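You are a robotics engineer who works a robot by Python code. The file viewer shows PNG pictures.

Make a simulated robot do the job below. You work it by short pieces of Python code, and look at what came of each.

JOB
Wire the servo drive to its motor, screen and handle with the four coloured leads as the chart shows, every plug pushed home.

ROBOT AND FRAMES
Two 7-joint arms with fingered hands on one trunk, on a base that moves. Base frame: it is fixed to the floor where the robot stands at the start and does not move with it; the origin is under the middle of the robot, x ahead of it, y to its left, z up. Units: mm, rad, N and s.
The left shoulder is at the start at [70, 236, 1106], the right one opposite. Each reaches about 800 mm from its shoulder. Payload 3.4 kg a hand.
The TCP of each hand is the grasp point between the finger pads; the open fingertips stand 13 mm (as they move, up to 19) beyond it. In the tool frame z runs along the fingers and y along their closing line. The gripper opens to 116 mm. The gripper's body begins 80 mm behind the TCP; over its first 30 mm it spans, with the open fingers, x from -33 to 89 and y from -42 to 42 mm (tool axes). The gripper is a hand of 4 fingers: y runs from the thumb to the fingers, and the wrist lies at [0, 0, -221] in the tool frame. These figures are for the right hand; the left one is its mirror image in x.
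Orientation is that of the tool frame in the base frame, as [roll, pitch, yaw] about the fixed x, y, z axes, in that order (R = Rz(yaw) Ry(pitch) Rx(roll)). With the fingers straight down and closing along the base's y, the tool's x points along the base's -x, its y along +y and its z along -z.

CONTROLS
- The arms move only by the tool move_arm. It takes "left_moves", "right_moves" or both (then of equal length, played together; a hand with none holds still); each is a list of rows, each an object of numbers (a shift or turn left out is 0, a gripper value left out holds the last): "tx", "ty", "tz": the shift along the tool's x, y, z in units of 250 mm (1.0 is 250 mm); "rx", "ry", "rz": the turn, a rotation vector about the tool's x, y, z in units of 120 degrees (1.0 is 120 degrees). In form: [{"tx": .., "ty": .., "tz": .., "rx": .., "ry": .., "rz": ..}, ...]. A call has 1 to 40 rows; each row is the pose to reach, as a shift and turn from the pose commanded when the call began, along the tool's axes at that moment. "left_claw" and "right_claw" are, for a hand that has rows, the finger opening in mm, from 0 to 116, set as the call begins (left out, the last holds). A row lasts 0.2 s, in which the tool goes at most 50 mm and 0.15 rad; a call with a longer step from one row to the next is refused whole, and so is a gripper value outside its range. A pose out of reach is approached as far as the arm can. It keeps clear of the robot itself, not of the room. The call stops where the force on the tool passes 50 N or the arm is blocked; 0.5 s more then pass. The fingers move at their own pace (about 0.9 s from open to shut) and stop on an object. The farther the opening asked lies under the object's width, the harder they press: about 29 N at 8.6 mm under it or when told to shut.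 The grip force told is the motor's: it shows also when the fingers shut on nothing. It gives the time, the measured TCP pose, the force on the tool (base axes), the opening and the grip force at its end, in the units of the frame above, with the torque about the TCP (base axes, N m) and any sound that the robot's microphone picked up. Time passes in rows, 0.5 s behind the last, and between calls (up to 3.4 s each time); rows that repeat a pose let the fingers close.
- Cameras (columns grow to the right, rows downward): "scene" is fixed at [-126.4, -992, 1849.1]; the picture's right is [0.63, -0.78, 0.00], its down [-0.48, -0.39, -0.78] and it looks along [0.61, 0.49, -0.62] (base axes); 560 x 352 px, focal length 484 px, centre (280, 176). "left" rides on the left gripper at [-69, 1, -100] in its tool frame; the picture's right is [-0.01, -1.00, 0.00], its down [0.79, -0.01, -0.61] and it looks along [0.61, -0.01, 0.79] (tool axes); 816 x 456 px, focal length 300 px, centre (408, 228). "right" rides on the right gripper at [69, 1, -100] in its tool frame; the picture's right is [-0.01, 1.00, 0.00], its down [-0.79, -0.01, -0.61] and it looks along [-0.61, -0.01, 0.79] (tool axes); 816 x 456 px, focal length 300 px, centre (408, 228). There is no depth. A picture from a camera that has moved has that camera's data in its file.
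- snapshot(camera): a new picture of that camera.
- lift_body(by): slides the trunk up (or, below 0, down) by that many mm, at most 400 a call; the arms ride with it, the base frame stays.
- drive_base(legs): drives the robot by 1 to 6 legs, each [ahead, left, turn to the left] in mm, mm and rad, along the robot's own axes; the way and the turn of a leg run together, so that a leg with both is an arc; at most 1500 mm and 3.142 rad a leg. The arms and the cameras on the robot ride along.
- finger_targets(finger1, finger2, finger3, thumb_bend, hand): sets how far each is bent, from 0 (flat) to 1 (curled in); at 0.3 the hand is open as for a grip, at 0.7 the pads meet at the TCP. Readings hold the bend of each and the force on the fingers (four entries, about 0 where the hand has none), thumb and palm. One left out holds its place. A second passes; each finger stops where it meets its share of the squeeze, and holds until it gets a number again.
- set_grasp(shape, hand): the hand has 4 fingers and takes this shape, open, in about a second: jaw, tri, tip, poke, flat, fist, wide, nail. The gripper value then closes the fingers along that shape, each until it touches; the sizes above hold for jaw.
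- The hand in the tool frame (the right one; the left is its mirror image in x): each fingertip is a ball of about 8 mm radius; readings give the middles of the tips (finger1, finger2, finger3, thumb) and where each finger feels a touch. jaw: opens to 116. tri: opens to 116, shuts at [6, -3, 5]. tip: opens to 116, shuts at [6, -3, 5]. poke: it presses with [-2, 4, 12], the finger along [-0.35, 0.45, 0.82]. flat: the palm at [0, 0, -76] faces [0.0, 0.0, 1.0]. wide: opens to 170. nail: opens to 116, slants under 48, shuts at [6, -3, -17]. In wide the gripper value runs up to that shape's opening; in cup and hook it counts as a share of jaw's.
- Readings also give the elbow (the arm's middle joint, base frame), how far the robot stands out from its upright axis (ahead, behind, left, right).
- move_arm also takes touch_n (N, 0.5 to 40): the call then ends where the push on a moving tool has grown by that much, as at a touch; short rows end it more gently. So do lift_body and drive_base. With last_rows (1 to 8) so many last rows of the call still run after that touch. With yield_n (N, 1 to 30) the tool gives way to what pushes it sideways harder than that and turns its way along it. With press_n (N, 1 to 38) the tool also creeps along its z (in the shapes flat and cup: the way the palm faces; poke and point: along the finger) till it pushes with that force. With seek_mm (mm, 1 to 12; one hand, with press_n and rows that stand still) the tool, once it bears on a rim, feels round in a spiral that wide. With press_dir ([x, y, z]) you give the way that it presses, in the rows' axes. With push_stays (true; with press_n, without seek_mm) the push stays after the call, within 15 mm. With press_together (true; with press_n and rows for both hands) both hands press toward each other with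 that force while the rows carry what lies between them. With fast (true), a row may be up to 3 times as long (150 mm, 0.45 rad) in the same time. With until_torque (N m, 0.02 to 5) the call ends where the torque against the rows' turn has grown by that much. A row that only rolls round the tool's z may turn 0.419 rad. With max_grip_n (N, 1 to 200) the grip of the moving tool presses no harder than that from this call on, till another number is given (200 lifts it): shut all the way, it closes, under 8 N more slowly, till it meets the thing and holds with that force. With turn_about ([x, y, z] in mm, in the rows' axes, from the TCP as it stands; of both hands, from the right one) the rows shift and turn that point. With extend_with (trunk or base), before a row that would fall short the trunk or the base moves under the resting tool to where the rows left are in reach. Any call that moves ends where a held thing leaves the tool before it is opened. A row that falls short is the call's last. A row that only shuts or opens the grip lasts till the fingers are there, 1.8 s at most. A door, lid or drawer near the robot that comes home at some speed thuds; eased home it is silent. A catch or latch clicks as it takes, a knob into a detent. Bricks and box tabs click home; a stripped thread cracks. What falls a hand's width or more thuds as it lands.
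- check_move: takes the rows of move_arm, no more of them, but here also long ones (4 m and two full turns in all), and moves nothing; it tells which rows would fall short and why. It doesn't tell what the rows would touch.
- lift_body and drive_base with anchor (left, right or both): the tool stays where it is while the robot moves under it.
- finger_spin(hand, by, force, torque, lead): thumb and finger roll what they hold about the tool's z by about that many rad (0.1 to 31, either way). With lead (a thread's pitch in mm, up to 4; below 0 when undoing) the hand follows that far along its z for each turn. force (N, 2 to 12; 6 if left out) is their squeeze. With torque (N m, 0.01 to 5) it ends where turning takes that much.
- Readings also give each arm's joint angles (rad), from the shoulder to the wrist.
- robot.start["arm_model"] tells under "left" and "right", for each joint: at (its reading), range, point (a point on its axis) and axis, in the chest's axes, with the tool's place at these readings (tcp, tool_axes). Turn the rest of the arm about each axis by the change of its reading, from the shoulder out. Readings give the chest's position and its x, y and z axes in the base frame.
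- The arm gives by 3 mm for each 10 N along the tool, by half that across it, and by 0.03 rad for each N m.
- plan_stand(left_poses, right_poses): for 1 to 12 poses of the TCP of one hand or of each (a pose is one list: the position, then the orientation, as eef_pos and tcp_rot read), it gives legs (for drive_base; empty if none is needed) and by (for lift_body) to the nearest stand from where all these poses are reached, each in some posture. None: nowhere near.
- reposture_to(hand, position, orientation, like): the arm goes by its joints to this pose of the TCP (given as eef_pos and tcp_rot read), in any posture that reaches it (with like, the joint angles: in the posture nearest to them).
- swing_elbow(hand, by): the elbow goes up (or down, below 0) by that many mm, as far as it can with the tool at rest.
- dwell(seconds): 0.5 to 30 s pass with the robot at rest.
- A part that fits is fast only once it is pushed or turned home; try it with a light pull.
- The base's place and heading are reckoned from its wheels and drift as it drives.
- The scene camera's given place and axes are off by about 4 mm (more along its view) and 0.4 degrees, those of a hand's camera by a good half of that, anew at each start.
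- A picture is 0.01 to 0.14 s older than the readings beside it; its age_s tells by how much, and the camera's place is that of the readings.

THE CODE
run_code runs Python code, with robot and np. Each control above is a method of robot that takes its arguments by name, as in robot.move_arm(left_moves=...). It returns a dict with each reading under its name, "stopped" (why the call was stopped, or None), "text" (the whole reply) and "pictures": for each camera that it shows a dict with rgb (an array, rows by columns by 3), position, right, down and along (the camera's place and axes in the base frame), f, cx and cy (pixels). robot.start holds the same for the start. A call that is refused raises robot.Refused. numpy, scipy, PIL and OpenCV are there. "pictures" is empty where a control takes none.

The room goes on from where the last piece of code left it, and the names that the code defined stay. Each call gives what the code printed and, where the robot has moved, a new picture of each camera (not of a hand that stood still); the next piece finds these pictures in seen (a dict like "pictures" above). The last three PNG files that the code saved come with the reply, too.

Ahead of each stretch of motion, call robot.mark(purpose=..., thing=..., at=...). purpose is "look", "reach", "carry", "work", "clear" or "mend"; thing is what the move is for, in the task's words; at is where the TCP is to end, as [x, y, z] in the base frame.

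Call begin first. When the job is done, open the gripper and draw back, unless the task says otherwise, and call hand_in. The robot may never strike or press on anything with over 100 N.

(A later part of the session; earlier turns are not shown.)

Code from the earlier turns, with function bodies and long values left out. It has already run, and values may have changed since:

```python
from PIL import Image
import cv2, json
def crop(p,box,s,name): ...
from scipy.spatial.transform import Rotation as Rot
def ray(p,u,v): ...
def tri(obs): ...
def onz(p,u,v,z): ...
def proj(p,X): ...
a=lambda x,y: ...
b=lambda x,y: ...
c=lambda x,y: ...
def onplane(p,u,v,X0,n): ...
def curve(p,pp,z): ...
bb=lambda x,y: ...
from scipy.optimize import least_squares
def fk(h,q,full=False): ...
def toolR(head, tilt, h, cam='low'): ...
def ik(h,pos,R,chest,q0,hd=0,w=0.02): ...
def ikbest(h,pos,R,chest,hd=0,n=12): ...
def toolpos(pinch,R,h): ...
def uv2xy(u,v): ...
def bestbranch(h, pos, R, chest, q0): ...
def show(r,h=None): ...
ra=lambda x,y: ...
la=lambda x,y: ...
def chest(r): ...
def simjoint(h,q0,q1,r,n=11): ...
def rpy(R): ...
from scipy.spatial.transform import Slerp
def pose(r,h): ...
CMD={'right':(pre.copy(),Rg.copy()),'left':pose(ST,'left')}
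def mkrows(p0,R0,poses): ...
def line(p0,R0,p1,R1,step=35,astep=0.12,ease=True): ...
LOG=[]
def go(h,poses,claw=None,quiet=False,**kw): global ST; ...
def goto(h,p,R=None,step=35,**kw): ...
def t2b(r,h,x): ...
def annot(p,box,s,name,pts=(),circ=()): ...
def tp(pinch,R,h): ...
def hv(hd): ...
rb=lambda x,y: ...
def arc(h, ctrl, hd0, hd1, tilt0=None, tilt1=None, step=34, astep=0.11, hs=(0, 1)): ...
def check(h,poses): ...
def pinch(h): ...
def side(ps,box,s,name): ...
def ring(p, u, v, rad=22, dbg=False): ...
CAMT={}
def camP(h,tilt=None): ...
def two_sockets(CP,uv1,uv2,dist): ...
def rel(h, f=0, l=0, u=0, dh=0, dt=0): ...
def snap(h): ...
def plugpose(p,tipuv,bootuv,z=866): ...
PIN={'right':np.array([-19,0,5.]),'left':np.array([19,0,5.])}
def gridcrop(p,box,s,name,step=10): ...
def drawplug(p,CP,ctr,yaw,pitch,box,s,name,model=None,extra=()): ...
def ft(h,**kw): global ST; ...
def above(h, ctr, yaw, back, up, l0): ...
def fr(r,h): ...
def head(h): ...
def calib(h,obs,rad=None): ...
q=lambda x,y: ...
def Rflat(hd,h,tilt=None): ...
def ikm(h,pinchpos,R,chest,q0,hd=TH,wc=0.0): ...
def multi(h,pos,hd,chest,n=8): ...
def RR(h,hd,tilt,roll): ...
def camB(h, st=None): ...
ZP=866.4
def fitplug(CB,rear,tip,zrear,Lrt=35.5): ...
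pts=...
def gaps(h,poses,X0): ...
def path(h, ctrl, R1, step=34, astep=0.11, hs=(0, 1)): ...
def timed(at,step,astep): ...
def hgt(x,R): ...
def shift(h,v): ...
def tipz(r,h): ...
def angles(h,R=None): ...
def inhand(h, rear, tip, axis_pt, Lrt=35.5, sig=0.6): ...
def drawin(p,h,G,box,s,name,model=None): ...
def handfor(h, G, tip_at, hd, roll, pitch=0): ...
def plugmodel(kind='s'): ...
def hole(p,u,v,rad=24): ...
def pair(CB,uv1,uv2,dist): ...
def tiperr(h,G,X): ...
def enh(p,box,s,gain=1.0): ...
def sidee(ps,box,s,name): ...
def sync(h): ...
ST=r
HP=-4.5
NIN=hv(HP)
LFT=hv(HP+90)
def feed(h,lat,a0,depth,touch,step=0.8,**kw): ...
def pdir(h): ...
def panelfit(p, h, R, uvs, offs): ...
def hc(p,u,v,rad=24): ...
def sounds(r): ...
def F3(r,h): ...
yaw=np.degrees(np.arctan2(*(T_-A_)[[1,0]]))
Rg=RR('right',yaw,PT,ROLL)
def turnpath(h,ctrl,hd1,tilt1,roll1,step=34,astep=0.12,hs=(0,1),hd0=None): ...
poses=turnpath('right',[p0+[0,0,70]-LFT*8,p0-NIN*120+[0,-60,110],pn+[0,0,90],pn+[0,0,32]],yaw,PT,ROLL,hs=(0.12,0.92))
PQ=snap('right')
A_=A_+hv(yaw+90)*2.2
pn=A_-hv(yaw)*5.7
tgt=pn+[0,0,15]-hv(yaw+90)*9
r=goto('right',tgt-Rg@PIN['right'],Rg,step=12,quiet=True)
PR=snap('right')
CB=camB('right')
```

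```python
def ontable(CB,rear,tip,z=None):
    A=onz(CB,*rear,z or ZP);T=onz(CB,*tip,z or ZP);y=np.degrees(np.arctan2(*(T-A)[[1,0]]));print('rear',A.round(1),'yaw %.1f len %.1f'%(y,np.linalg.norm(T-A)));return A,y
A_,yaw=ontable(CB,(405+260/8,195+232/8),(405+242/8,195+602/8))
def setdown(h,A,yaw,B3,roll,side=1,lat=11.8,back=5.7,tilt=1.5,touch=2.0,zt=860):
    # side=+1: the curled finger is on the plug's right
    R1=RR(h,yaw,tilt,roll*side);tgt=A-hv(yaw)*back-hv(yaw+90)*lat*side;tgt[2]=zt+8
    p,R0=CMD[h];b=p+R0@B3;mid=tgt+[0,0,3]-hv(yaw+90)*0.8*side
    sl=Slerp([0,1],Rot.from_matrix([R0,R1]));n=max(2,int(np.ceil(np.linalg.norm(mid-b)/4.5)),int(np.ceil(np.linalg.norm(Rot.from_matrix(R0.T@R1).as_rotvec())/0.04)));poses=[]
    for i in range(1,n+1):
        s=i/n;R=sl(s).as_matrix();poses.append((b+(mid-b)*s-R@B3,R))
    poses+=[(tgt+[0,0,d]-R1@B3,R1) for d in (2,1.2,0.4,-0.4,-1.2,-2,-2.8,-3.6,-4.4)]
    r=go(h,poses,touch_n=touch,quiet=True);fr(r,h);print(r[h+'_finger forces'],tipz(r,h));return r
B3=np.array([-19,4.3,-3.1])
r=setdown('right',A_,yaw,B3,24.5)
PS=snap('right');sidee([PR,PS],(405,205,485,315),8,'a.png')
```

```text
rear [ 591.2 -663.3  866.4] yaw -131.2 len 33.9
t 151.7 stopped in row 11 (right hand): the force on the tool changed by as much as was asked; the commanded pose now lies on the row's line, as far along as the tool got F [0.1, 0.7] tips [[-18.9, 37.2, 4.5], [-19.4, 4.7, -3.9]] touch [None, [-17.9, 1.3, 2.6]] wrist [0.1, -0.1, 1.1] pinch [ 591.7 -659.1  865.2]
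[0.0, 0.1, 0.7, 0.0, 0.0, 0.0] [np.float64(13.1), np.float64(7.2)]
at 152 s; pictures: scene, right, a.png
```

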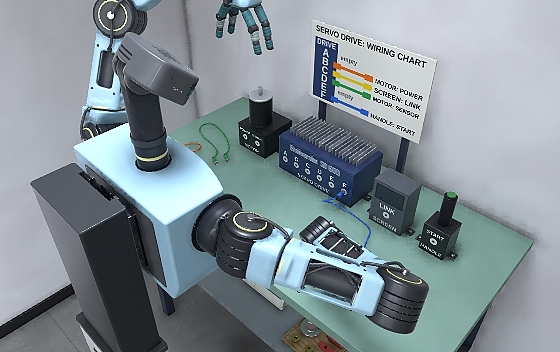

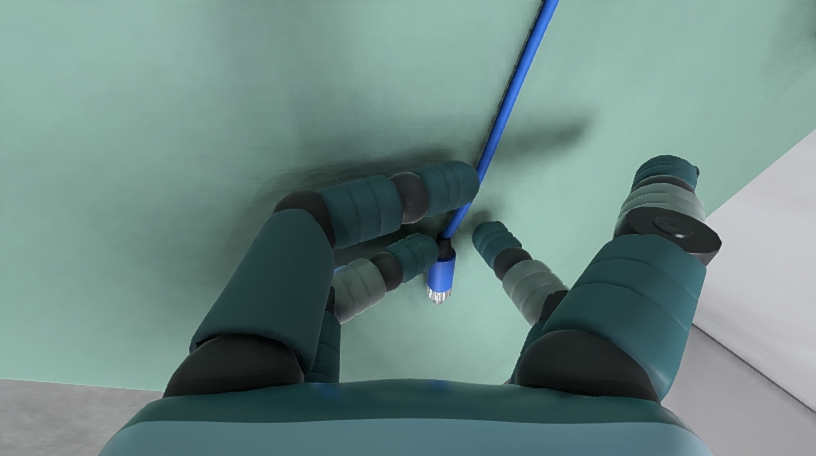

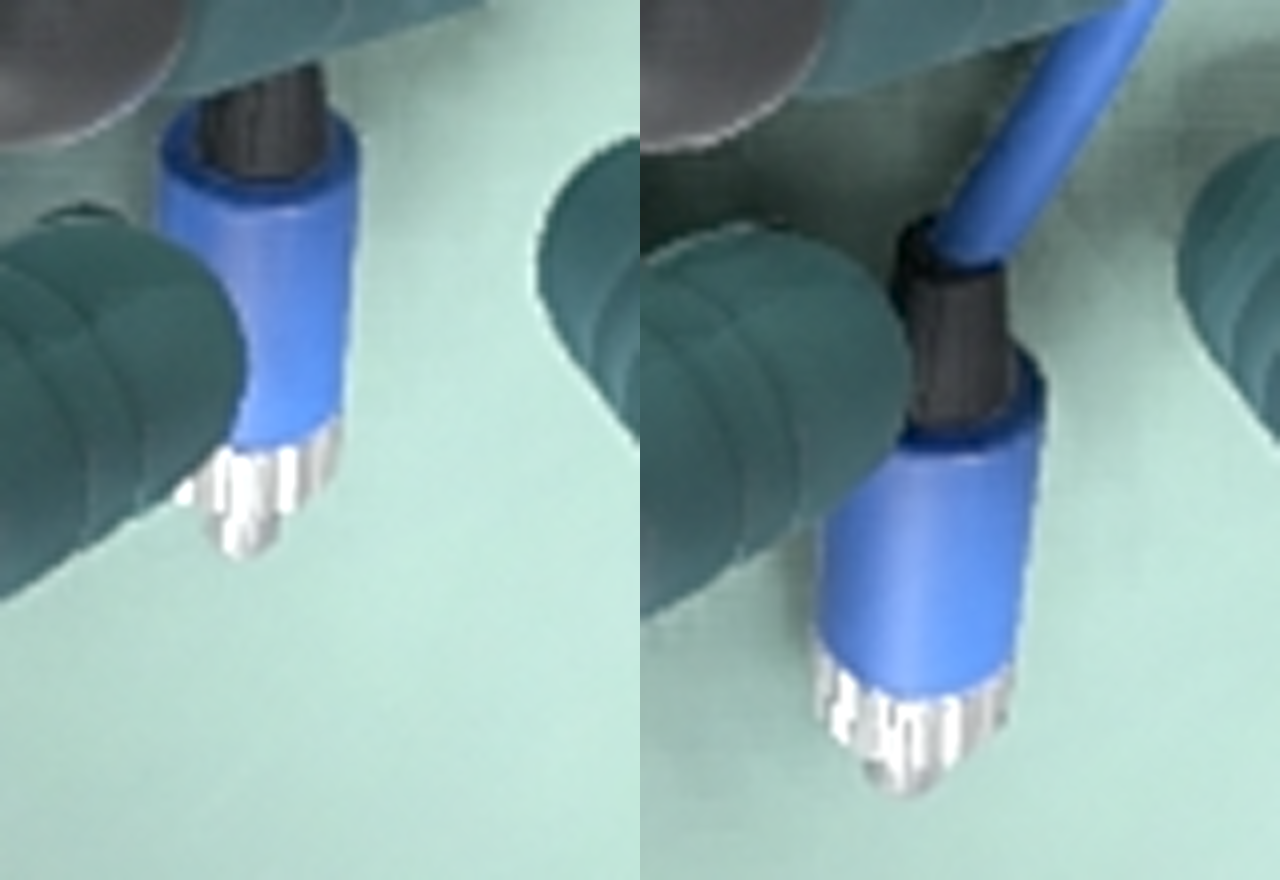

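```python
robot.mark(purpose='reach',thing='blue lead, second plug',at=list(CMD['right'][0].round(1)))
pa=snap('right')
r=ft('right',finger2=0.78)
pb=snap('right')
sidee([pa,pb],(370,190,510,330),5,'a.png')
print(sounds(r))
```

```text
t 153.1 bend [0.05, 0.62, 0.77, 0.9] F [6.8, 7.5] tips [[-19.2, 19.9, 4.6], [-19.0, 2.9, -4.1]] touch [[-18.6, 15.7, 4.0], [-19.0, 5.9, 0.5]] wrist [1.3, -0.4, 4.1] None
[]
at 153 s; pictures: scene, a.png
```

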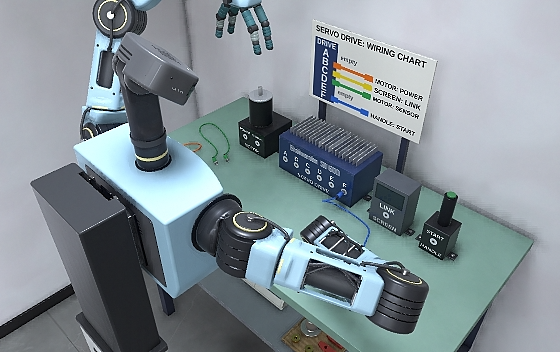

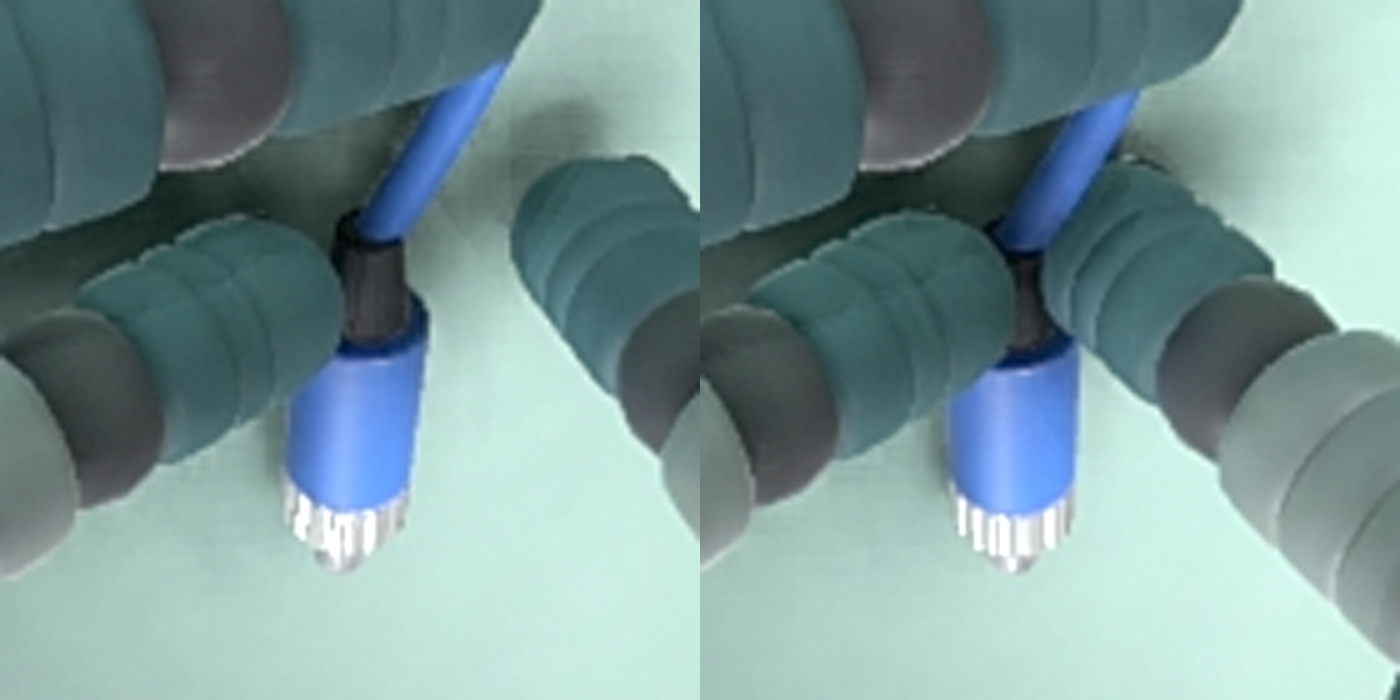

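```python
PIN['right']=np.array([-19,11.7,1.0])
print(pinch('right'))
robot.mark(purpose='carry',thing='blue lead, second plug',at=[790,-740,912])
r=go('right',[shift('right',[0,0,d]) for d in (2,5,9,14,19)],quiet=True);fr(r,'right')
pc=snap('right')
sidee([pb,pc],(370,190,510,330),5,'a.png')
print(sounds(r))
```

```text
[ 590.15630478 -657.65691804  865.6297833 ]
t 154.8 None F [4.5, 5.5] tips [[-19.7, 17.7, 3.9], [-19.3, -0.1, -1.6]] touch [[-19.3, 11.9, 3.0], [-19.7, 4.6, 1.7]] wrist [0.1, 0.1, -0.2] pinch [ 590.5 -660.   885.1]
[]
at 155 s; pictures: scene, right, a.png
```

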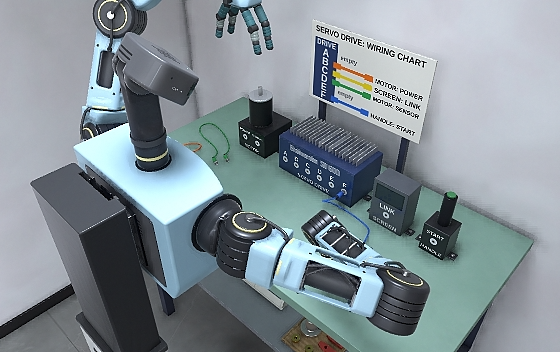

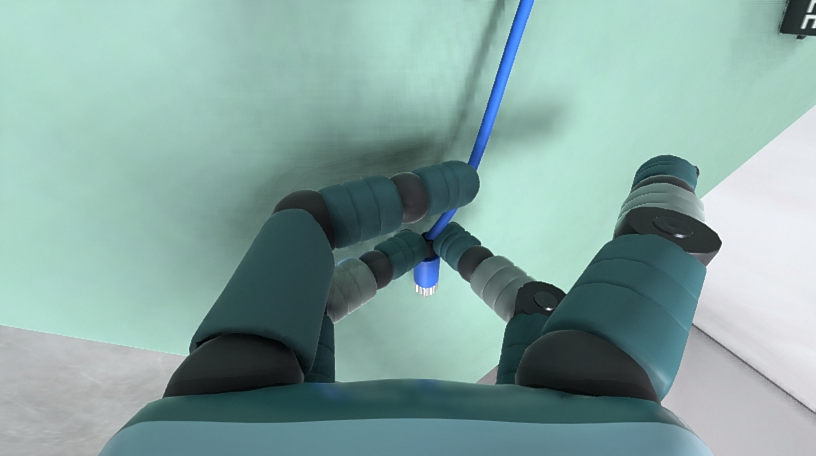

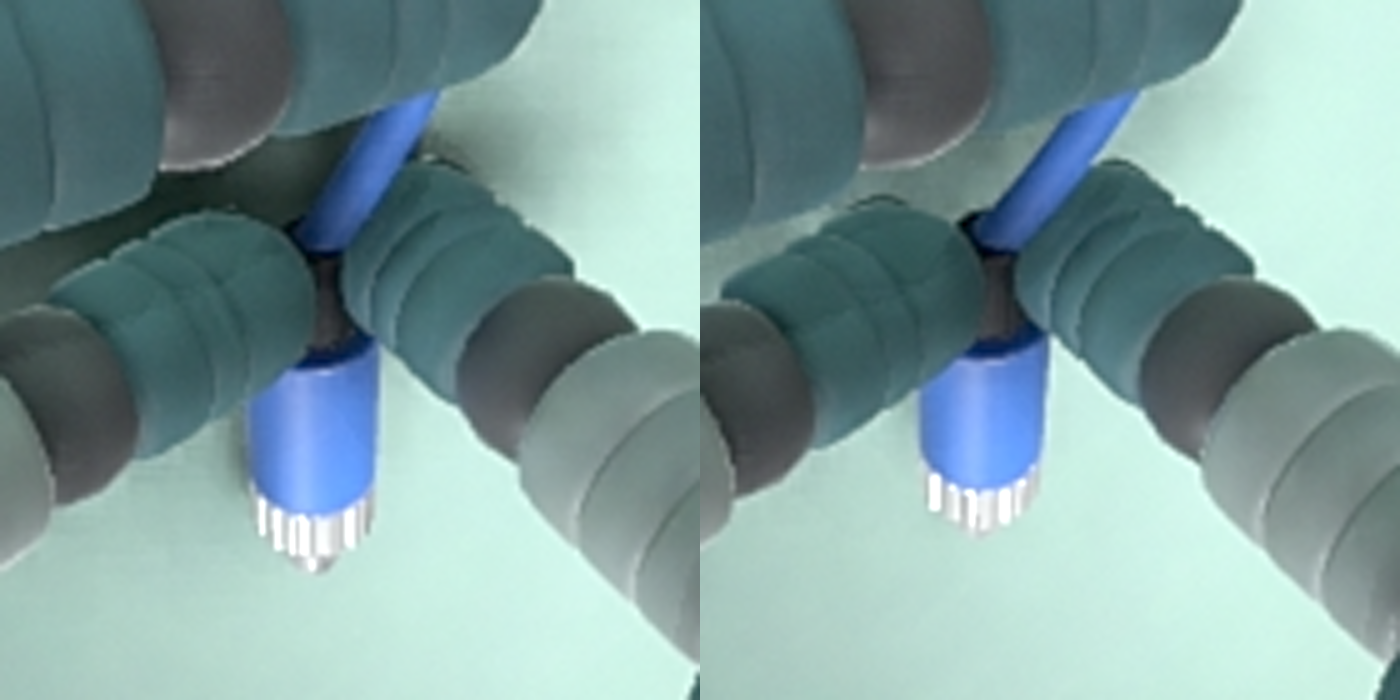

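```python
G=inhand('right',np.array([428.5,254.3]),np.array([426.2,293.3]),(-19.5,8.8,1.3))
drawin(pc,'right',G,(395,215,465,310),8,'a.png')
for l in LOG[-14:]:
    print(l['time_s'],l['right_finger forces'][1:3],l['right_fingertips'][1:3],(l.get('right_touch') or [0]*4)[1:3],l['right_wrist_force'])
```

```text
rear behind pinch -5.9  dy 0.4 deg dz 10.4 deg pinch [-19.5   9.    1.3] tipball [-60.2   9.2   8.7] res [-0.1 -0.1  0.   0.1  0.3  0.   1.2]
124.3 [9.0, 9.8] [[-18.6, 23.4, 8.0], [-19.2, 4.0, -4.0]] [[-18.0, 18.3, 7.2], [-22.0, 6.1, 3.5]] [2.0, -1.2, -0.4]
127.4 [0.0, 0.0] [[-18.4, 35.5, 5.3], [-19.0, 4.7, -4.6]] [0, 0] [0.0, 0.0, 0.3]
132.2 [0.1, 0.0] [[-19.3, 35.7, 4.9], [-19.0, 4.7, -4.6]] [0, 0] [-0.2, 0.4, -0.6]
135.7 [6.6, 10.3] [[-19.8, 19.7, 3.6], [-18.5, 3.2, -3.3]] [[-19.6, 14.1, 2.7], [-20.6, 8.7, 0.8]] [-9.4, 0.4, 0.5]
136.4 [7.4, 11.2] [[-19.8, 19.7, 3.6], [-18.5, 3.2, -3.3]] [[-18.6, 14.8, 3.5], [-20.2, 8.5, 1.0]] [-11.8, 0.3, 0.4]
137.7 [7.8, 11.0] [[-19.8, 19.7, 3.6], [-18.5, 3.2, -3.3]] [[-18.8, 15.1, 2.6], [-19.6, 8.1, 1.2]] [-9.6, -0.2, 0.5]
138.4 [7.9, 13.1] [[-19.8, 19.7, 3.6], [-18.5, 3.2, -3.3]] [[-19.3, 14.5, 3.3], [-20.1, 6.2, 1.4]] [-13.0, -1.1, 2.8]
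139.1 [7.9, 17.9] [[-19.8, 19.7, 3.6], [-18.5, 3.2, -3.3]] [[-18.2, 14.8, 2.8], [-21.0, 7.2, 1.8]] [-19.0, -0.3, 1.2]
140.2 [7.1, 10.2] [[-19.8, 19.7, 3.6], [-18.5, 3.2, -3.3]] [[-19.0, 14.2, 4.2], [-20.0, 7.9, 1.0]] [-5.2, -0.5, 1.2]
141.1 [6.8, 7.6] [[-19.0, 19.2, 3.8], [-18.5, 3.2, -3.3]] [[-19.5, 14.1, 3.1], [-19.5, 7.6, 0.7]] [3.9, 0.2, 0.7]
148.1 [0.0, 0.0] [[-18.9, 37.2, 4.5], [-19.0, 4.5, -3.1]] [0, 0] [0.2, 0.0, 0.3]
149.0 [0.0, 0.0] [[-18.9, 37.2, 4.5], [-19.0, 4.5, -3.1]] [0, 0] [0.2, -0.8, -1.3]
151.7 [0.1, 0.7] [[-18.9, 37.2, 4.5], [-19.4, 4.7, -3.9]] [None, [-17.9, 1.3, 2.6]] [0.1, -0.1, 1.1]
154.8 [4.5, 5.5] [[-19.7, 17.7, 3.9], [-19.3, -0.1, -1.6]] [[-19.3, 11.9, 3.0], [-19.7, 4.6, 1.7]] [0.1, 0.1, -0.2]
at 155 s; pictures: a.png
```

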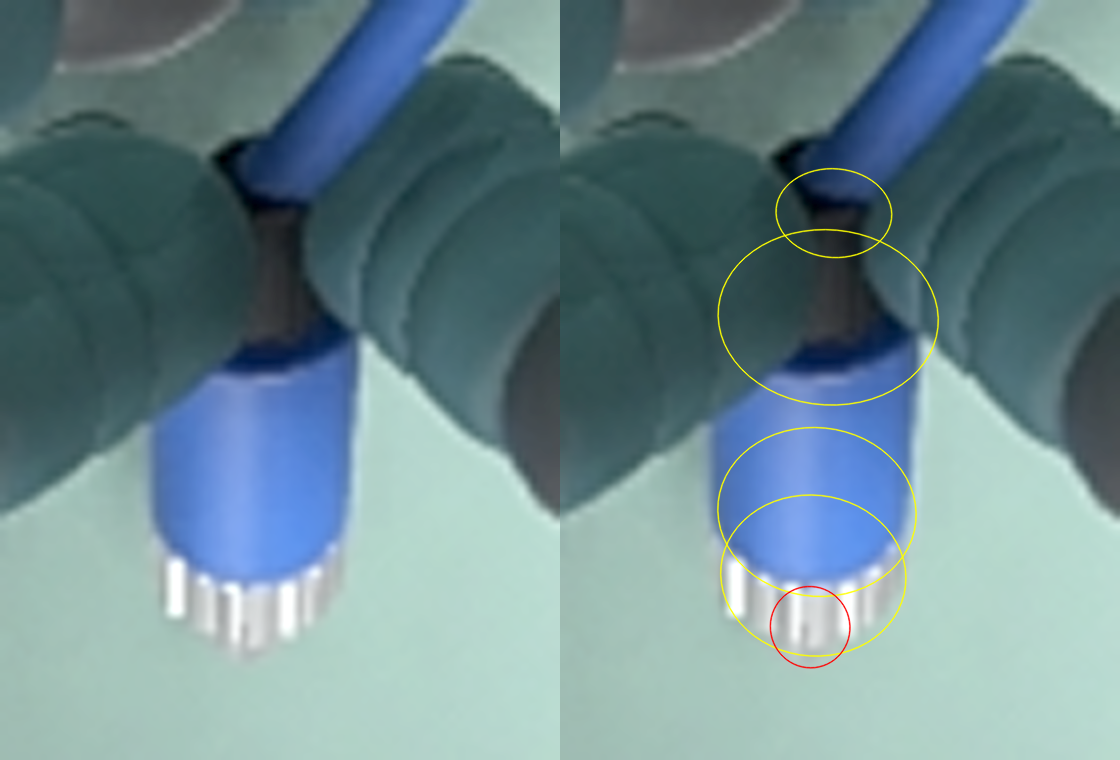

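```python
G=inhand('right',np.array([428.3,251.2]),np.array([426.0,292.0]),(-19.5,8.5,2.4))
drawin(pc,'right',G,(395,215,465,310),8,'a.png')
PIN['right']=np.array([-19.5,8.5,2.4])
XS=np.array([832.,-743,910])
p1,R1=handfor('right',G,XS-NIN*22,HP,0)
a1=angles('right',R1);print(a1,p1)
pe=p1+R1@PIN['right'];ps=pinch('right')
poses=turnpath('right',[ps+[10,-5,35],pe-NIN*70+[0,0,8],pe],a1[0],a1[1],a1[2],hs=(0.02,0.85))
check('right',poses);print(gaps('right',poses,XS))
print([round(min((p+R@np.array(x))[2]-rad-860 for x,rad in pts.values())) for p,R in poses]);print(pts)
```

```text
rear behind pinch -4.6  dy 0.3 deg dz 9.1 deg pinch [-19.5   8.8   2.4] tipball [-59.1   9.1   8.7] res [-0.3 -0.1  0.   0.   0.6 -0.   1.1]
(np.float64(-4.839517292312583), np.float64(8.999696307125063), np.float64(0.026719762734722985)) [ 749.78517394 -745.28969291  909.30206379]
24 every row is in reach
right fingertips at the last pose, as now bent (base frame): [[737.0, -657.0, 914.0], [771.0, -730.0, 908.0], [768.0, -748.0, 914.0], [731.0, -728.0, 918.0]]
[162, 160, 157, 154, 151, 148, 145, 142, 140, 137, 135, 134, 133, 129, 122, 116, 110, 105, 101, 97, 93, 89, 72, 54]
[23, 26, 28, 31, 34, 37, 39, 42, 44, 45, 46, 47, 47, 47, 47, 47, 46, 46, 45, 44, 43, 42, 41, 39]
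{'tip2': ((-19, 40, 5), 8), 'tip3': ((-19, 5, -4.5), 8), 'pip3': ((-19, -36, -33), 13), 'pip2': ((-19, 56, -44), 14), 'palm_a': ((-33, 42, -80), 0), 'palm_b': ((-33, -42, -80), 0), 'palm_c': ((-33, 42, -123), 0), 'f1tip': ((19, 87, -8), 8), 'f1pip': ((19, 75, -55), 14), 'thpip': ((19, -36, -35), 13), 'wrist': ((0, 0, -160), 42), 'cam': ((89, -42, -80), 0)}
at 155 s; pictures: scene, a.png
```

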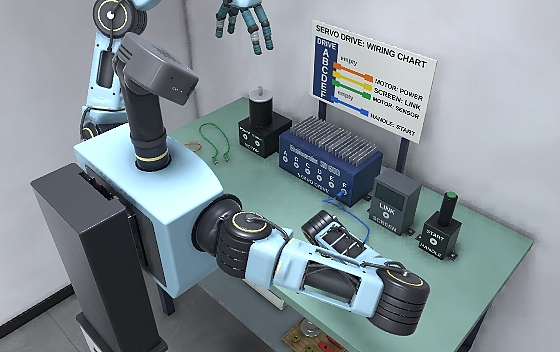

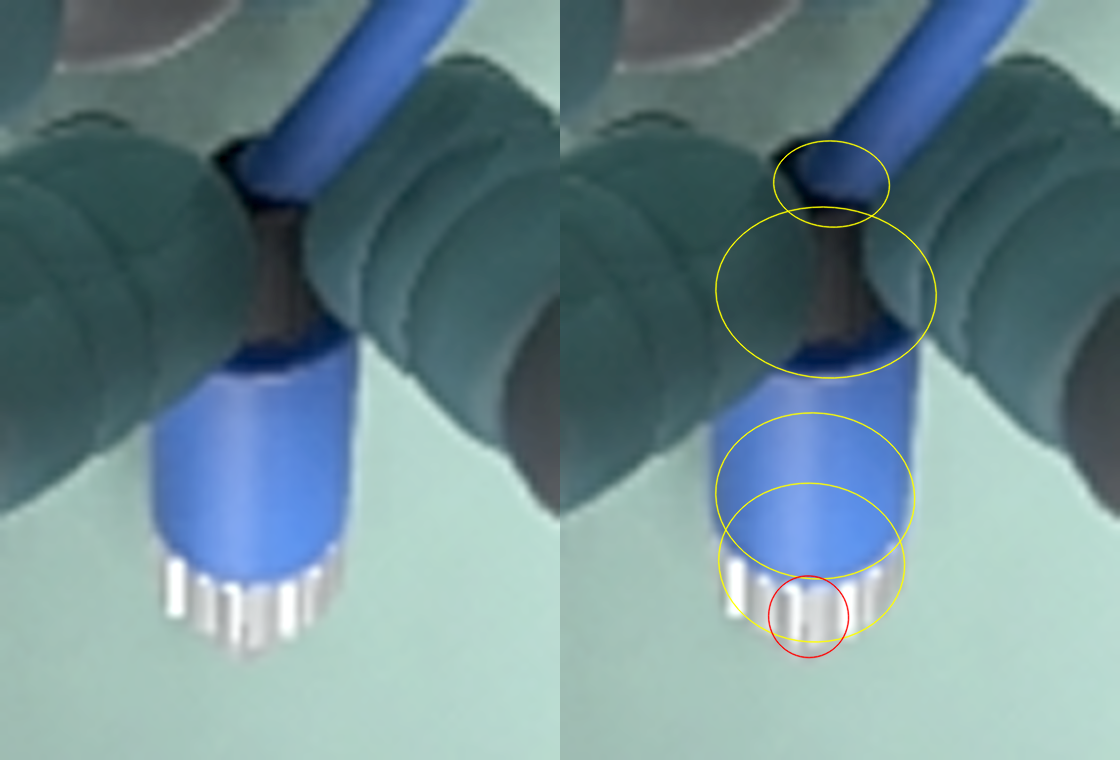

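```python
robot.mark(purpose='carry',thing='blue lead, second plug',at=list(poses[-1][0].round(1)))
r=go('right',poses,quiet=True);fr(r,'right');print(sounds(r))
pc=snap('right')
sidee([pc],(340,180,520,380),5,'a.png')
```

```text
t 160.8 None F [4.5, 4.9] tips [[-19.1, 17.0, 4.1], [-19.1, -1.2, -2.3]] touch [[-20.2, 11.2, 2.7], [-18.7, 3.9, 1.4]] wrist [0.3, 0.3, 0.7] pinch [ 770.8 -739.7  909.1]
[]
at 161 s; pictures: scene, right, a.png
```

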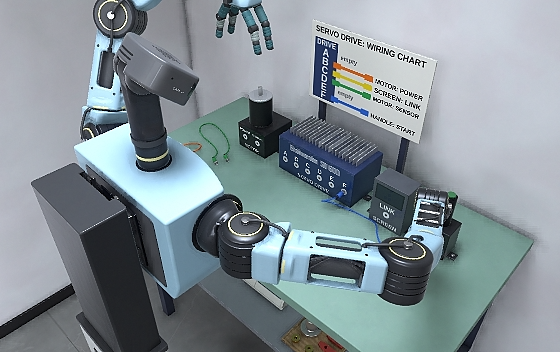

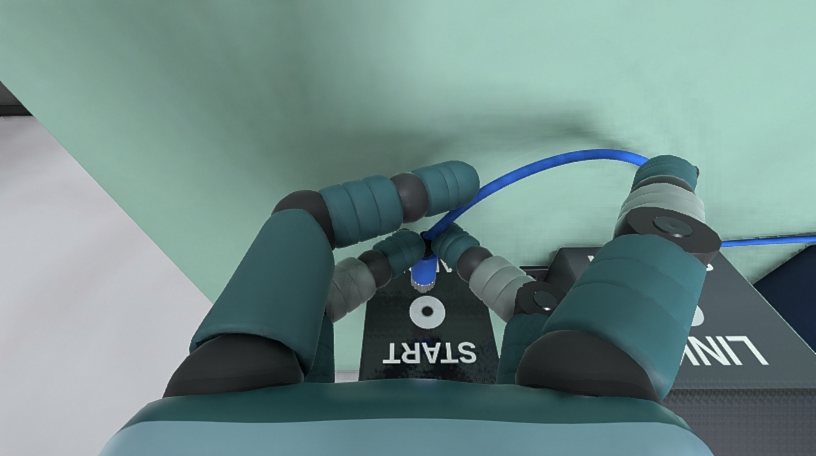

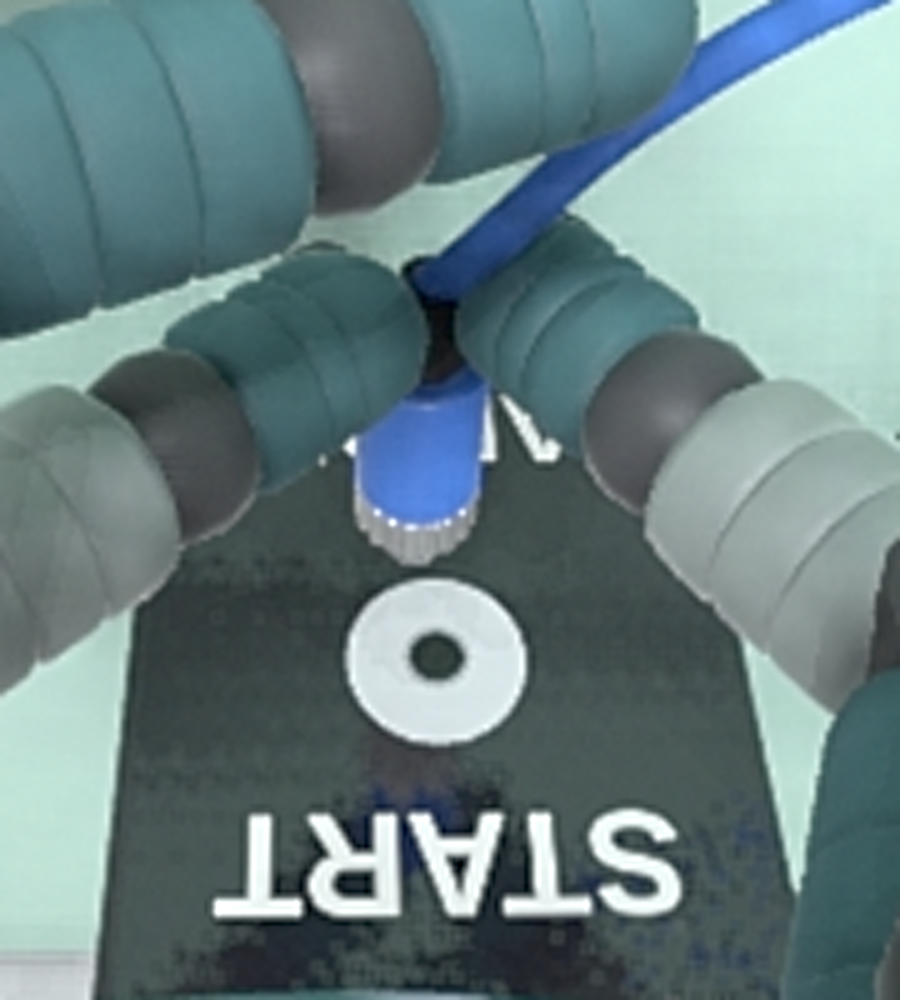

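```python
def gridpic(p,box,s,name=None,step=5):
    g=enh(p,box,s).copy();x0,y0,x1,y1=box
    for x in range((x0//step+1)*step,x1,step):
        X=int((x-x0+0.5)*s);cv2.line(g,(X,0),(X,8),(255,255,0),1)
        if x%10==0: cv2.putText(g,str(x),(X-14,22),0,0.45,(255,255,0),1)
    for y in range((y0//step+1)*step,y1,step):
        Y=int((y-y0+0.5)*s);cv2.line(g,(0,Y),(8,Y),(255,255,0),1)
        if y%10==0: cv2.putText(g,str(y),(10,Y+4),0,0.45,(255,255,0),1)
    if name: Image.fromarray(g).save(name)
    return g
Image.fromarray(np.hstack([gridpic(pb,(405,225,460,310),12),gridpic(pc,(397,225,452,310),12)])).save('a.png')
print(ring(pc,427,311,24))
```

```text
[('ring', 427.3, 312.32, 32.8, 36.0), ('hole', 427.36, 311.35, 10.4, 11.7)]
at 161 s; pictures: a.png
```

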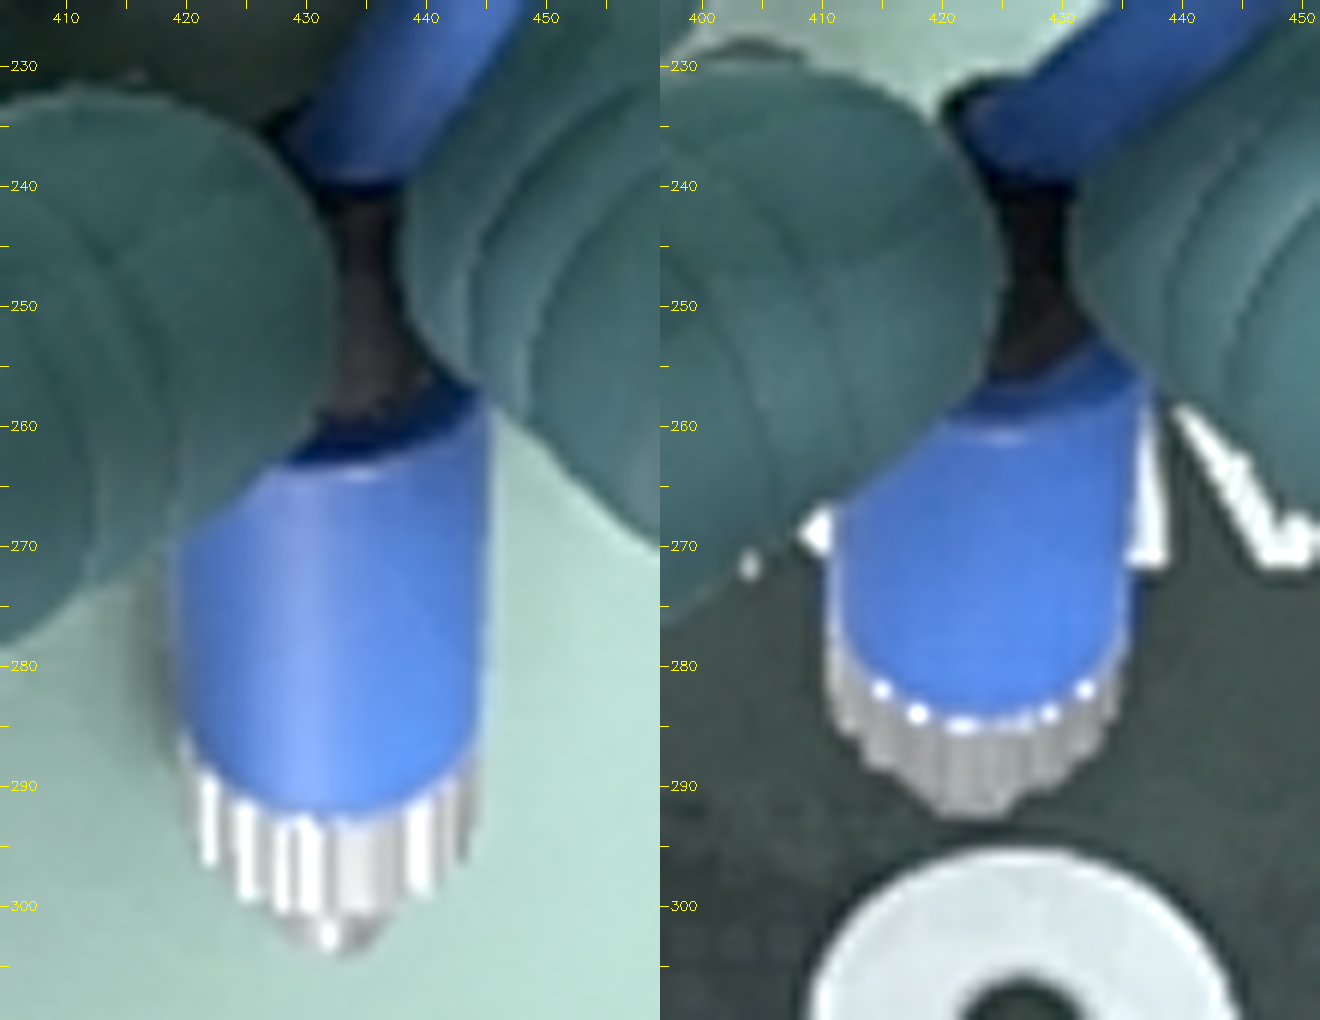

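```python
def gridpic(p,box,s,name=None,step=5):
    g=enh(p,box,s).copy();x0,y0,x1,y1=box
    for x in range((x0//step+1)*step,x1,step):
        X=int((x-x0)*s);cv2.line(g,(X,0),(X,8),(255,255,0),1)
        if x%10==0: cv2.putText(g,str(x),(X-14,22),0,0.45,(255,255,0),1)
    for y in range((y0//step+1)*step,y1,step):
        Y=int((y-y0)*s);cv2.line(g,(0,Y),(8,Y),(255,255,0),1)
        if y%10==0: cv2.putText(g,str(y),(10,Y+4),0,0.45,(255,255,0),1)
    if name: Image.fromarray(g).save(name)
    return g
def edgeres(C,A,ax,M,obs):
    # M: dict of rings name->(dist from rear, radius), 'tip'->(dist, radius); obs: name->pixel list
    out=[];o=np.array(C['position'])
    for k,pp in obs.items():
        for uv in pp:
            _,d=ray(C,*uv)
            if k=='tip':
                q=A+ax*M['tip'][0]-o;out.append(np.linalg.norm(q-(q@d)*d)-M['tip'][1])
            elif k=='side':
                n=np.cross(d,ax);n/=np.linalg.norm(n);out.append(abs((A-o)@n)-M['rear'][1])
            else:
                c=A+ax*M[k][0];X=o+d*((c-o)@ax)/(d@ax);rr=X-c;e=np.linalg.norm(rr)-M[k][1]
                tg=np.cross(ax,rr/np.linalg.norm(rr));n=np.cross(d,tg);n/=np.linalg.norm(n)
                out.append(e*abs(n@rr/np.linalg.norm(rr)))
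    return np.array(out)
ob_b={k:np.array(v)+0.5 for k,v in dict(rear=[(428,263),(434,263.2),(440,261.3),(444,258.3)],front=[(421.5,288.3),(425,291),(432,292.7),(439,290.5),(443,287)],collar=[(422,296.7),(425.5,299.7),(432,301.3),(439,299.3),(443,296)],tip=[(432,304.3),(428.3,302.5),(435.7,302.5)],side=[(419,272),(419.3,282),(445.3,262),(444.5,280)]).items()}
ob_c={k:np.array(v)+0.5 for k,v in dict(rear=[(420.5,259.6),(425.5,259.7),(432,258),(436,255.5)],front=[(413,279),(415,281.5),(418,283.3),(423,284.5),(429,283.3),(432,281.3),(434,278.5)],collar=[(412,285.5),(415.5,288.7),(419,291),(428,290.5),(432.5,287.7),(434.7,284)],tip=[(422.3,292.8)],side=[(411,270),(410.7,277),(436.8,258),(435.7,274)]).items()}
stb=[l for l in LOG if abs(l['time_s']-151.7)<0.05][0];CBb=camB('right',stb)
def resb(x):
    M=dict(rear=(0,x[3]),front=(x[4],x[3]),collar=(x[5],x[6]),tip=(x[7],2.75))
    return edgeres(CBb,np.array([x[0],x[1],860+x[3]]),hv(x[2]),M,ob_b)
s=least_squares(resb,[586,-662,-131,6.4,20.7,28.5,6.2,35.5]);print(s.x.round(2),np.abs(s.fun).max().round(2))
MS=dict(rear=(0,s.x[3]),front=(s.x[4],s.x[3]),collar=(s.x[5],s.x[6]),tip=(s.x[7],2.75))
pp_,Rp_=pose(stb,'right');print('rear in tool',Rp_.T@(np.array([s.x[0],s.x[1],860+s.x[3]])-pp_),Rp_.T@hv(s.x[2]))
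def inhand2(h,obs,axis_pt,M,sig=0.6):
    C=CAMT[h];fx=np.array([-1.,0,0]) if h=='right' else np.array([1.,0,0])
    def parts(x):
        ax=fx+np.array([0,x[1],x[2]]);ax/=np.linalg.norm(ax);Pn_=np.array(axis_pt)+[0,x[3],x[4]];return Pn_+ax*x[0],ax,Pn_
    def res(x):
        A,ax,_=parts(x);return np.r_[edgeres(C,A,ax,M,obs)/0.2,x[3]/(2*sig),x[4]/sig]
    s=least_squares(res,[5,0,0.1,0,0]);A,ax,Pn_=parts(s.x);T=A+ax*M['tip'][0]
    print('shoulder ahead %.1f dy %.1f dz %.1f'%(s.x[0],np.degrees(np.arctan(s.x[1])),np.degrees(np.arctan(s.x[2]))),'pinch',Pn_.round(1),'tip',T.round(1),'max res %.2f'%(np.abs(s.fun[:-2]).max()*0.2))
    return dict(rear=A,tip=T,ax=ax,pin=Pn_,L=M['tip'][0])
for z in (1,2,3): G=inhand2('right',ob_c,(-19.3,7.7,z),MS)
CB=camB('right',ST)
for z in (909,910,911):
    X=onz(CB,427.36,311.35,z);print(z,X.round(1),'ring dia',36.0*((X-CB['position'])@CB['along'])/CB['f'])
```

```text
[ 586.49 -659.43 -128.28    6.21   20.5    27.32    6.26   33.83] 0.16
rear in tool [-22.77449765  10.49439555  -0.09151718] [-0.99787031  0.0451352   0.04709197]
shoulder ahead 2.1 dy 0.4 dz 10.7 pinch [-19.3   7.1   1.1] tip [-54.6   7.3   7.7] max res 0.18
shoulder ahead 3.1 dy 0.3 dz 10.3 pinch [-19.3   7.2   1.9] tip [-55.6   7.4   8.5] max res 0.19
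shoulder ahead 4.1 dy 0.2 dz 10.0 pinch [-19.3   7.3   2.7] tip [-56.6   7.4   9.3] max res 0.24
909 [ 833. -743.  909.] ring dia 21.78709952491636
910 [ 831.1 -743.   910. ] ring dia 21.540782974861873
911 [ 829.2 -742.9  911. ] ring dia 21.294466424807396
at 161 s; pictures: none, as the robot has not moved
```

```python
MS=dict(rear=(0,6.25),front=(21.3,6.25),collar=(28.5,6.26),tip=(35.4,2.75))
G=inhand2('right',ob_c,(-19.3,7.7,2.2),MS)
PIN['right']=G['pin'].copy()
XS=onz(camB('right'),427.36,311.35,909.85);print(XS)
p1,R1=handfor('right',G,XS-NIN*6.0,HP,0);print(angles('right',R1),p1)
robot.mark(purpose='carry',thing='blue lead, second plug',at=list(p1.round(1)))
r=goto('right',p1,R1,step=6,quiet=True);fr(r,'right')
pd=snap('right');gridpic(pd,(390,225,460,320),10,'a.png');tiperr('right',G,XS)
```

```text
shoulder ahead 3.2 dy 0.4 dz 11.5 pinch [-19.3   7.2   2. ] tip [-57.1   7.5   9.7] max res 0.21
[ 832.19684322 -741.57062872  909.85      ]
(np.float64(-4.886837956491725), np.float64(11.520334490086034), np.float64(0.0390220230992217)) [ 767.89182522 -743.61880768  907.97727891]
t 162.0 None F [4.5, 4.9] tips [[-19.1, 17.0, 4.1], [-19.1, -1.2, -2.3]] touch [[-20.2, 10.8, 2.8], [-18.6, 4.1, 0.7]] wrist [0.0, 0.4, -0.5] pinch [ 787.6 -737.9  908.3]
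hole - tipball: ahead 6.0 left -0.0 up 0.0  plug heading -4.5 pitch -0.0
at 162 s; pictures: scene, right, a.png
```

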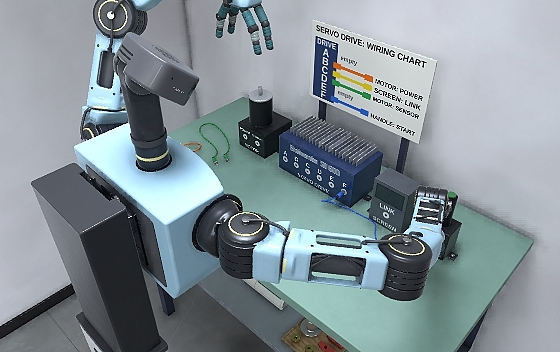

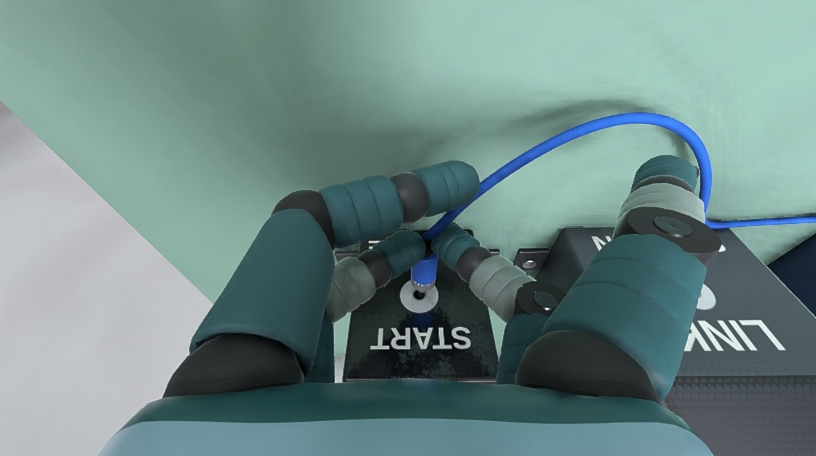

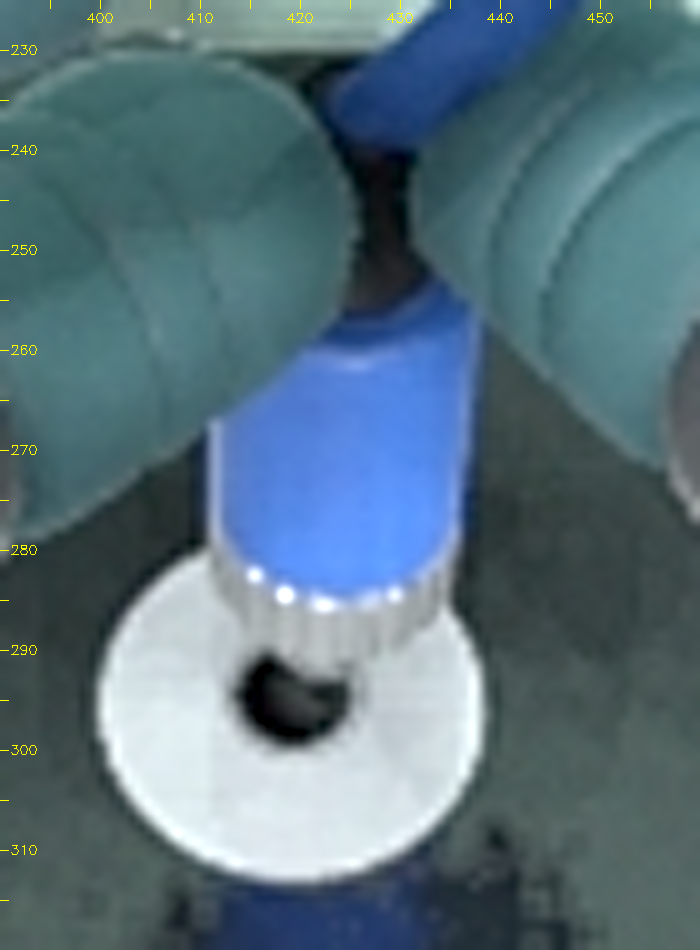

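```python
def ringfit(p,h,R,uv0,rad=10.8,angs=None,dbg=None):
    # socket centre in the tool frame from the white ring's outer edge
    C=CAMT[h];nt=R.T@NIN;lt=R.T@LFT;ut=R.T@np.array([0,0,1.]);g=p['rgb'].astype(np.float32).min(2)
    from scipy.ndimage import map_coordinates as mc
    pp=[]
    for a in (np.radians(np.arange(-20,201,8)) if angs is None else np.radians(angs)):
        t=np.arange(11,27,0.1);u=uv0[0]+t*np.cos(a);v=uv0[1]+t*np.sin(a);val=mc(g,[v-0.5,u-0.5],order=1)
        hi=np.median(val[:25]);lo=np.median(val[-25:])
        if hi-lo<50: continue
        i=np.argmax(val<(hi+lo)/2);pp.append((u[i],v[i]))
    o=np.array(C['position'])
    def res(X):
        out=[]
        for uv in pp:
            _,d=ray(C,*uv);Y=o+d*((X-o)@nt)/(d@nt);out.append(np.linalg.norm(Y-X)-rad)
        return np.array(out)
    _,d=ray(C,*uv0);s=least_squares(res,o+d*175,loss='soft_l1',f_scale=0.1)
    print('ring n',len(pp),'rms %.2f'%s.fun.std(),'centre px',proj(C,s.x).round(1),'tool',s.x.round(1));return s.x
def relerr(h,G,Xt,R=None):
    R=CMD[h][1] if R is None else R
    d=R@(Xt-G['tip']);a=R@G['ax']
    print('hole - tipball: ahead %.1f left %.1f up %.1f'%(d@NIN,d@LFT,d[2]),' plug heading %.1f pitch %.1f'%(np.degrees(np.arctan2(a[1],a[0])),np.degrees(np.arcsin(a[2]))));return d
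Rm=pose(ST,'right')[1]
Xt=ringfit(pd,'right',Rm,(419.3,294.6));d=relerr('right',G,Xt,Rm);print(t2b(ST,'right',Xt),proj(CAMT['right'],G['tip']))
R_=pose(LOG[-2],'right')[1];Xt0=ringfit(pc,'right',R_,(427.4,311.4),angs=np.arange(0,360,8));print(t2b(LOG[-2],'right',Xt0))
print(tri([(camB('right',LOG[-2]),*proj(CAMT['right'],Xt0)),(camB('right',ST),*proj(CAMT['right'],Xt))]))
```

```text
ring n 28 rms 0.05 centre px [419.2 295.1] tool [-62.2   5.4   9.2]
hole - tipball: ahead 4.9 left -2.1 up 1.5  plug heading -4.6 pitch -0.5
[ 830.77841973 -743.48032222  909.4906033 ] [423.08878157 288.10080452]
ring n 42 rms 0.07 centre px [427.2 311.6] tool [-79.5  10.5  11. ]
[ 831.37343232 -743.03889538  910.02879078]
(array([ 805.17823052, -742.28592034,  923.80068779]), [0.1, 0.1])
at 162 s; pictures: none, as the robot has not moved
```

```python
robot.mark(purpose='work',thing='blue plug into HANDLE START',at=list((CMD['right'][0]+NIN*13).round(1)))
lat=LFT*(-2.1)+np.array([0,0,1.5])
pn0=t2b(ST,'right',PIN['right'])
poses=[shift('right',lat*0.55+NIN*0.3),shift('right',lat+NIN*0.8)]+[shift('right',lat+NIN*f) for f in np.arange(1.6,8.9,0.8)]
r=go('right',poses,touch_n=5,quiet=True);fr(r,'right');print((t2b(r,'right',PIN['right'])-pn0)@NIN,F3(r,'right'),sounds(r))
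pe_=snap('right');Image.fromarray(np.hstack([gridpic(pd,(390,225,460,320),10),gridpic(pe_,(390,225,460,320),10)])).save('a.png')
```

```text
t 164.5 stopped in row 10 (right hand): the force on the tool changed by as much as was asked; the commanded pose now lies on the row's line, as far along as the tool got F [4.8, 5.1] tips [[-19.1, 17.0, 4.1], [-19.2, -1.7, -1.3]] touch [[-20.1, 10.4, 3.5], [-19.3, 4.3, 1.0]] wrist [-2.5, 1.2, -0.5] pinch [ 790.4 -741.1  910.3]
3.0310223997749732 [-2.6  1.  -0.5] ["stopped in row 10 (right hand): the force on the tool changed by as much as was asked; the commanded pose now lies on the row's line, as far along as the tool got"]
at 164 s; pictures: scene, right, a.png
```

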